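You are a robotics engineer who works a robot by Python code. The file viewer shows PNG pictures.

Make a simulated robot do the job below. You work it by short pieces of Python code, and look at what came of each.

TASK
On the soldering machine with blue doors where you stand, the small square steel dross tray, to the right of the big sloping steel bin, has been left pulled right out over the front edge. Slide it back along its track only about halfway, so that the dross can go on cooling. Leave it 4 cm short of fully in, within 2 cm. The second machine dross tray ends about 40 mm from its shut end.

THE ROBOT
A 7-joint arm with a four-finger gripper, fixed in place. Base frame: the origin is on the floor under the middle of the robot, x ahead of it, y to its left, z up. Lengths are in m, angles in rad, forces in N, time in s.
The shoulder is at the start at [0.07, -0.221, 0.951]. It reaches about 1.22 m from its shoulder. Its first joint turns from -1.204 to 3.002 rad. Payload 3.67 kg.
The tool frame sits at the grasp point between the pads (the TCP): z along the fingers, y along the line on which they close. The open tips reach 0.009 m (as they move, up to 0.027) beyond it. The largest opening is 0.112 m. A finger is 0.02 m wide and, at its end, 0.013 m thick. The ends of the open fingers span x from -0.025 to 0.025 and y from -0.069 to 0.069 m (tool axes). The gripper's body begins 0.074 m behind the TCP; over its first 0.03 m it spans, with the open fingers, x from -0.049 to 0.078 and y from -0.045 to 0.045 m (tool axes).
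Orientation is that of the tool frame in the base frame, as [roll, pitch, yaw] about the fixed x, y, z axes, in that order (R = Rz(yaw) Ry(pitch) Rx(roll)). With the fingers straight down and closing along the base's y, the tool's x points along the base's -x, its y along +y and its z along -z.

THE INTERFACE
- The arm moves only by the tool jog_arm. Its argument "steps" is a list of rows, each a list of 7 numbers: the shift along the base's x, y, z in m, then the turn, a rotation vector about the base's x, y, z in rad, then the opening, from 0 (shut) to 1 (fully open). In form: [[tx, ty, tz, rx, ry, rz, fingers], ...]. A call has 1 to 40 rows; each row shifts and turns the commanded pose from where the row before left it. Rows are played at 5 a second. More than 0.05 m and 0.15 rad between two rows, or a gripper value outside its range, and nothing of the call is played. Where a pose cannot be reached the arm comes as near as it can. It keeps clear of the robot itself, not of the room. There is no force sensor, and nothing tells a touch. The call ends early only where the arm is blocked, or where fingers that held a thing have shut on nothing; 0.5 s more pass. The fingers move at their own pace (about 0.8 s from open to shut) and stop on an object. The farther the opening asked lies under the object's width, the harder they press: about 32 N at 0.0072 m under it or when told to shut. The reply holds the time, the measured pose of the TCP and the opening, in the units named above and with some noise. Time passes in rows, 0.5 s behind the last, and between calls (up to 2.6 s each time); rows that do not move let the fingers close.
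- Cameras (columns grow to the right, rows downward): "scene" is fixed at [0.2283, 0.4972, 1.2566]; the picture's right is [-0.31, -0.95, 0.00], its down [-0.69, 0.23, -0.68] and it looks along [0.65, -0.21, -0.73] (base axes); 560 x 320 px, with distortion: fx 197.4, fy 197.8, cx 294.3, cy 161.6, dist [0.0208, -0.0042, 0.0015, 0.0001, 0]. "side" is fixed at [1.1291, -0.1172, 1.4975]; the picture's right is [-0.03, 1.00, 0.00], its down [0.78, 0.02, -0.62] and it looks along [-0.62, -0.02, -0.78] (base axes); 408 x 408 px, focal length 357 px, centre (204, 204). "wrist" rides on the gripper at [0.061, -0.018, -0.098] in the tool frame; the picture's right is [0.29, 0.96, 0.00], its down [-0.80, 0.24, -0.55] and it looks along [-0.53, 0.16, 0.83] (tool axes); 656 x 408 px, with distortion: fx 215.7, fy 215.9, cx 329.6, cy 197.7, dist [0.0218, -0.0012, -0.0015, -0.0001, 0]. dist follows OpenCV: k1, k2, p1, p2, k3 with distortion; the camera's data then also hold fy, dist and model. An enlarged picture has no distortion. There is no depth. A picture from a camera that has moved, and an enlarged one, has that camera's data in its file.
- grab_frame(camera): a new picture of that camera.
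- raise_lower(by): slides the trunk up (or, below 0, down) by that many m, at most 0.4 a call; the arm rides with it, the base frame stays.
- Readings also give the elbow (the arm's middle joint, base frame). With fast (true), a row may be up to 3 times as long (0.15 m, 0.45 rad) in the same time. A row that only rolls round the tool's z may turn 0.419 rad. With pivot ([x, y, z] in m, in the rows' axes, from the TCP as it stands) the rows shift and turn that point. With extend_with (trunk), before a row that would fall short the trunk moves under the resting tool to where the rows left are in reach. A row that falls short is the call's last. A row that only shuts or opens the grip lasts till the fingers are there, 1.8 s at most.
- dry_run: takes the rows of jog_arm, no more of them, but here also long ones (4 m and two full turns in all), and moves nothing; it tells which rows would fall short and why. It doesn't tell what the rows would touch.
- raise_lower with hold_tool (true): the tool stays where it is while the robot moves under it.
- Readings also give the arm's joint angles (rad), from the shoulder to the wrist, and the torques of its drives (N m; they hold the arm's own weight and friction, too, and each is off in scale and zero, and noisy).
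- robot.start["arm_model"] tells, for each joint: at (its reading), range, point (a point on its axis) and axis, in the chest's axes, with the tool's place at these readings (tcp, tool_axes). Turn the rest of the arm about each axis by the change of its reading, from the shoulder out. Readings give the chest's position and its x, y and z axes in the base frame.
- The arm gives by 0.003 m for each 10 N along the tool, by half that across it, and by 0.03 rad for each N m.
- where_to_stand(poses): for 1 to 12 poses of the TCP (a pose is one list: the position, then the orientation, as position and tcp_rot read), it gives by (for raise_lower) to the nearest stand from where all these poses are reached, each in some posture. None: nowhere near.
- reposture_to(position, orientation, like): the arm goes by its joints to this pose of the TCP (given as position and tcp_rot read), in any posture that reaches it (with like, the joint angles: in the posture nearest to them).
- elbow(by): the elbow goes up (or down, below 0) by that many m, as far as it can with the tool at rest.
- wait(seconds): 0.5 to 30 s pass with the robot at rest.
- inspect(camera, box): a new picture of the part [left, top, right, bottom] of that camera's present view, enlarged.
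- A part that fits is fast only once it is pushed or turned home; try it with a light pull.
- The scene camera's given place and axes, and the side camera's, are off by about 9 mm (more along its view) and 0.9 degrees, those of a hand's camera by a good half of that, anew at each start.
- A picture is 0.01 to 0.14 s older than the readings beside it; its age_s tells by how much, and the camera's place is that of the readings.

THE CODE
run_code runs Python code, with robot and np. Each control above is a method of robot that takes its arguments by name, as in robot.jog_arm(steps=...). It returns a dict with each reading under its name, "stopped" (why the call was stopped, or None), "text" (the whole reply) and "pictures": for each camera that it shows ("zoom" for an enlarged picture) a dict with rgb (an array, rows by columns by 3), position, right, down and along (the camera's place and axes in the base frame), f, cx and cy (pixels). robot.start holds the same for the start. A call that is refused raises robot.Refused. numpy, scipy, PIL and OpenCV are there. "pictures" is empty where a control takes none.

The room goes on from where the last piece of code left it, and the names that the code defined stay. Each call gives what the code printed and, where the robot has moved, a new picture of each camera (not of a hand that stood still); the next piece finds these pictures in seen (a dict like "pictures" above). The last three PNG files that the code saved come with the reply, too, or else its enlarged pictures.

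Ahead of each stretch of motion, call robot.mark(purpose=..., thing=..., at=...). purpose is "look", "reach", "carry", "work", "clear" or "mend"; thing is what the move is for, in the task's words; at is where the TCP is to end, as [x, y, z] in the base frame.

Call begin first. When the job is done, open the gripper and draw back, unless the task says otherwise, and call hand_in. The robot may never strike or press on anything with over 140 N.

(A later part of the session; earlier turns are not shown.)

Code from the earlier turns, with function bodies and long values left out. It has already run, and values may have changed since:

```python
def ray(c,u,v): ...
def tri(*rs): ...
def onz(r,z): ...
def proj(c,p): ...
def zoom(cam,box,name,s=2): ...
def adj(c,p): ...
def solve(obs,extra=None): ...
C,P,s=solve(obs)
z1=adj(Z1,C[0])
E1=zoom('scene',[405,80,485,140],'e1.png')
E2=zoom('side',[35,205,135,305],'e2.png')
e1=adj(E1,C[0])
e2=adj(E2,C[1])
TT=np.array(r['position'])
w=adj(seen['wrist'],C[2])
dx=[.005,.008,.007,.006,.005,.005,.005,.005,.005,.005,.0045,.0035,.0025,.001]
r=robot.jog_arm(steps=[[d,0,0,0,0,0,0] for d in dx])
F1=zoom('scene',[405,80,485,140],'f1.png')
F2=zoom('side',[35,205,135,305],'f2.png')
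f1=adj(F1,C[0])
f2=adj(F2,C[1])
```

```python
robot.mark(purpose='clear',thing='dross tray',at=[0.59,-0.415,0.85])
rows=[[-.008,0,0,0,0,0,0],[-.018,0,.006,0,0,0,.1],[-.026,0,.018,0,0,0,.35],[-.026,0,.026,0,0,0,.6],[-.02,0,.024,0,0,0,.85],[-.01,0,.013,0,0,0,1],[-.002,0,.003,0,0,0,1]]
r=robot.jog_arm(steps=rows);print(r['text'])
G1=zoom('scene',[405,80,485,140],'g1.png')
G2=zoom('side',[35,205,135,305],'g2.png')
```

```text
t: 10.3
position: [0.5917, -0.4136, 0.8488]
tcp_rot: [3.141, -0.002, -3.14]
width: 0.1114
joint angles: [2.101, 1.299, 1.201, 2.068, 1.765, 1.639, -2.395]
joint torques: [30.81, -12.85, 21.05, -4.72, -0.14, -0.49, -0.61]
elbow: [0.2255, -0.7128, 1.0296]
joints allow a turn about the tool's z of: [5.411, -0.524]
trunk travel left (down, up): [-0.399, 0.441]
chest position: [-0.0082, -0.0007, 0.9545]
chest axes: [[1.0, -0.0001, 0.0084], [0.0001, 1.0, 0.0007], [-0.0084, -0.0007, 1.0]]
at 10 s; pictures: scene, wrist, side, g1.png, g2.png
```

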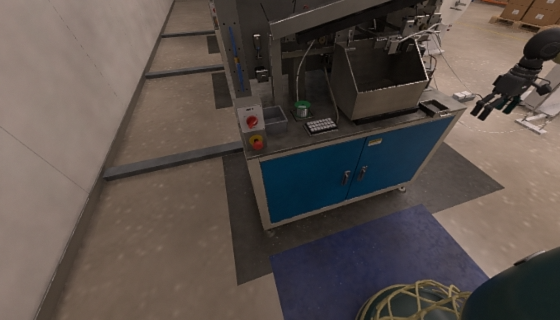

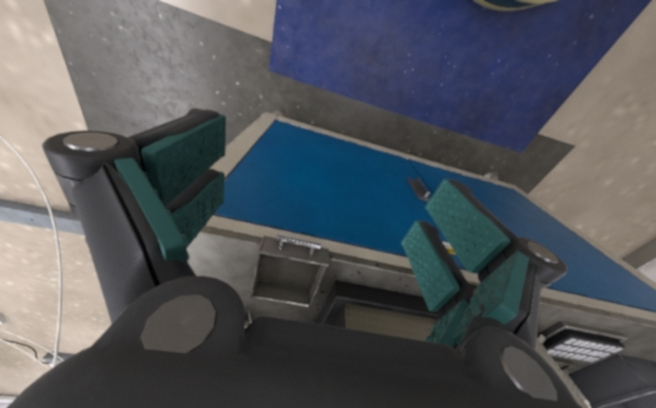

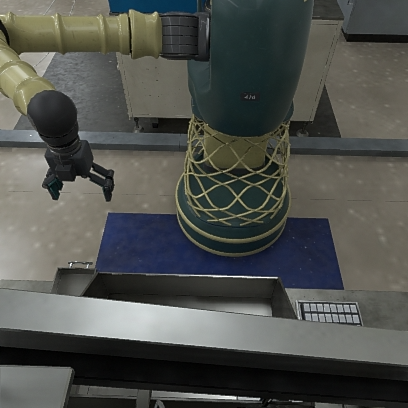

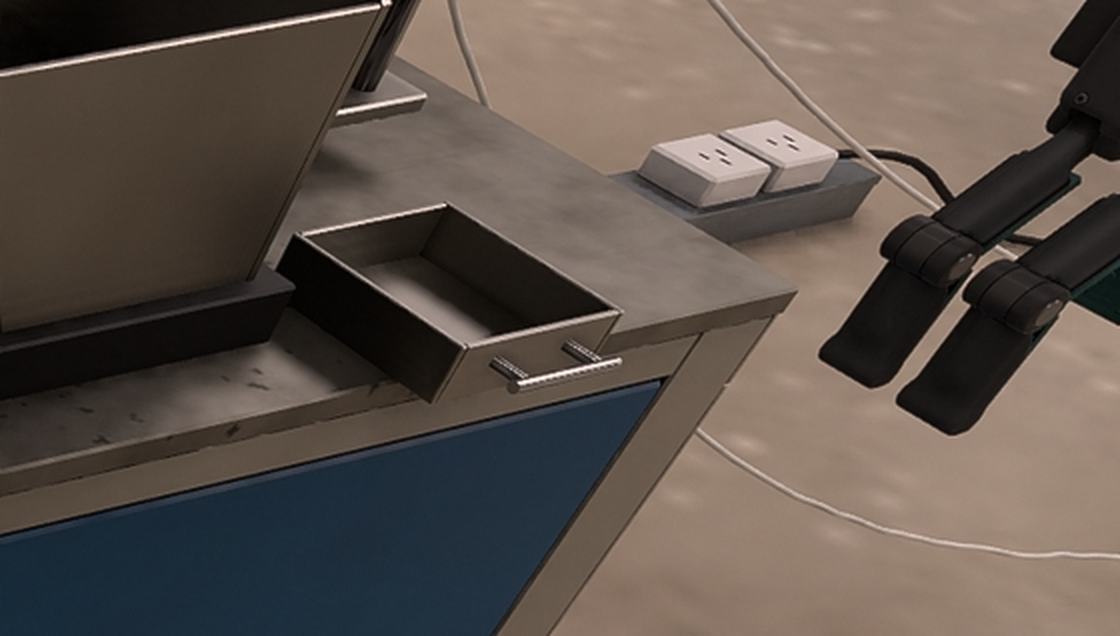

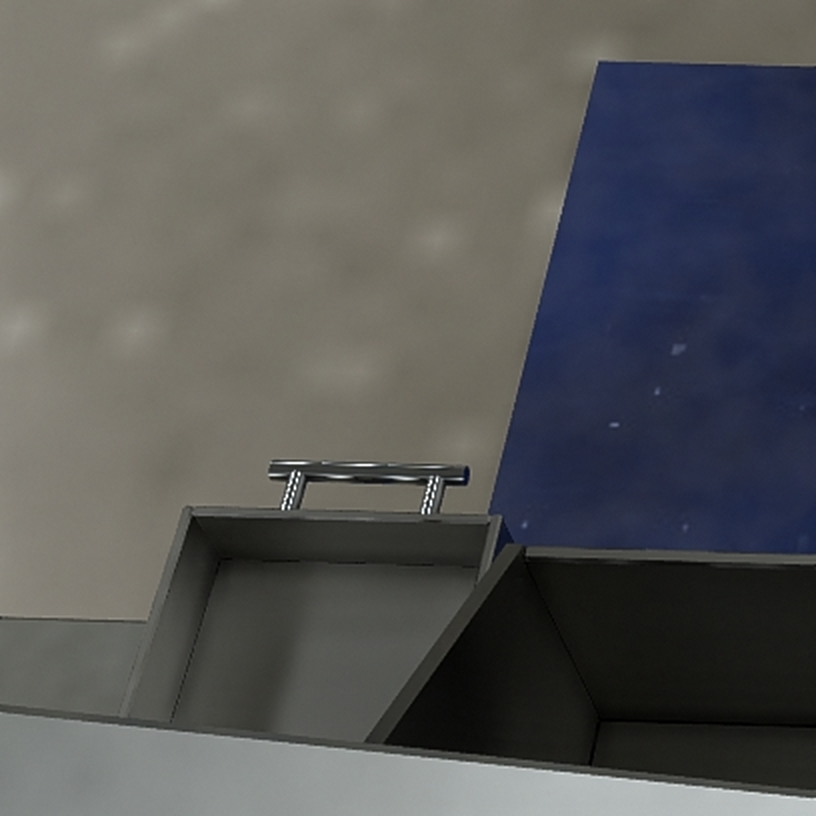

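Request:
hand_in()

```text
Handed in.
```

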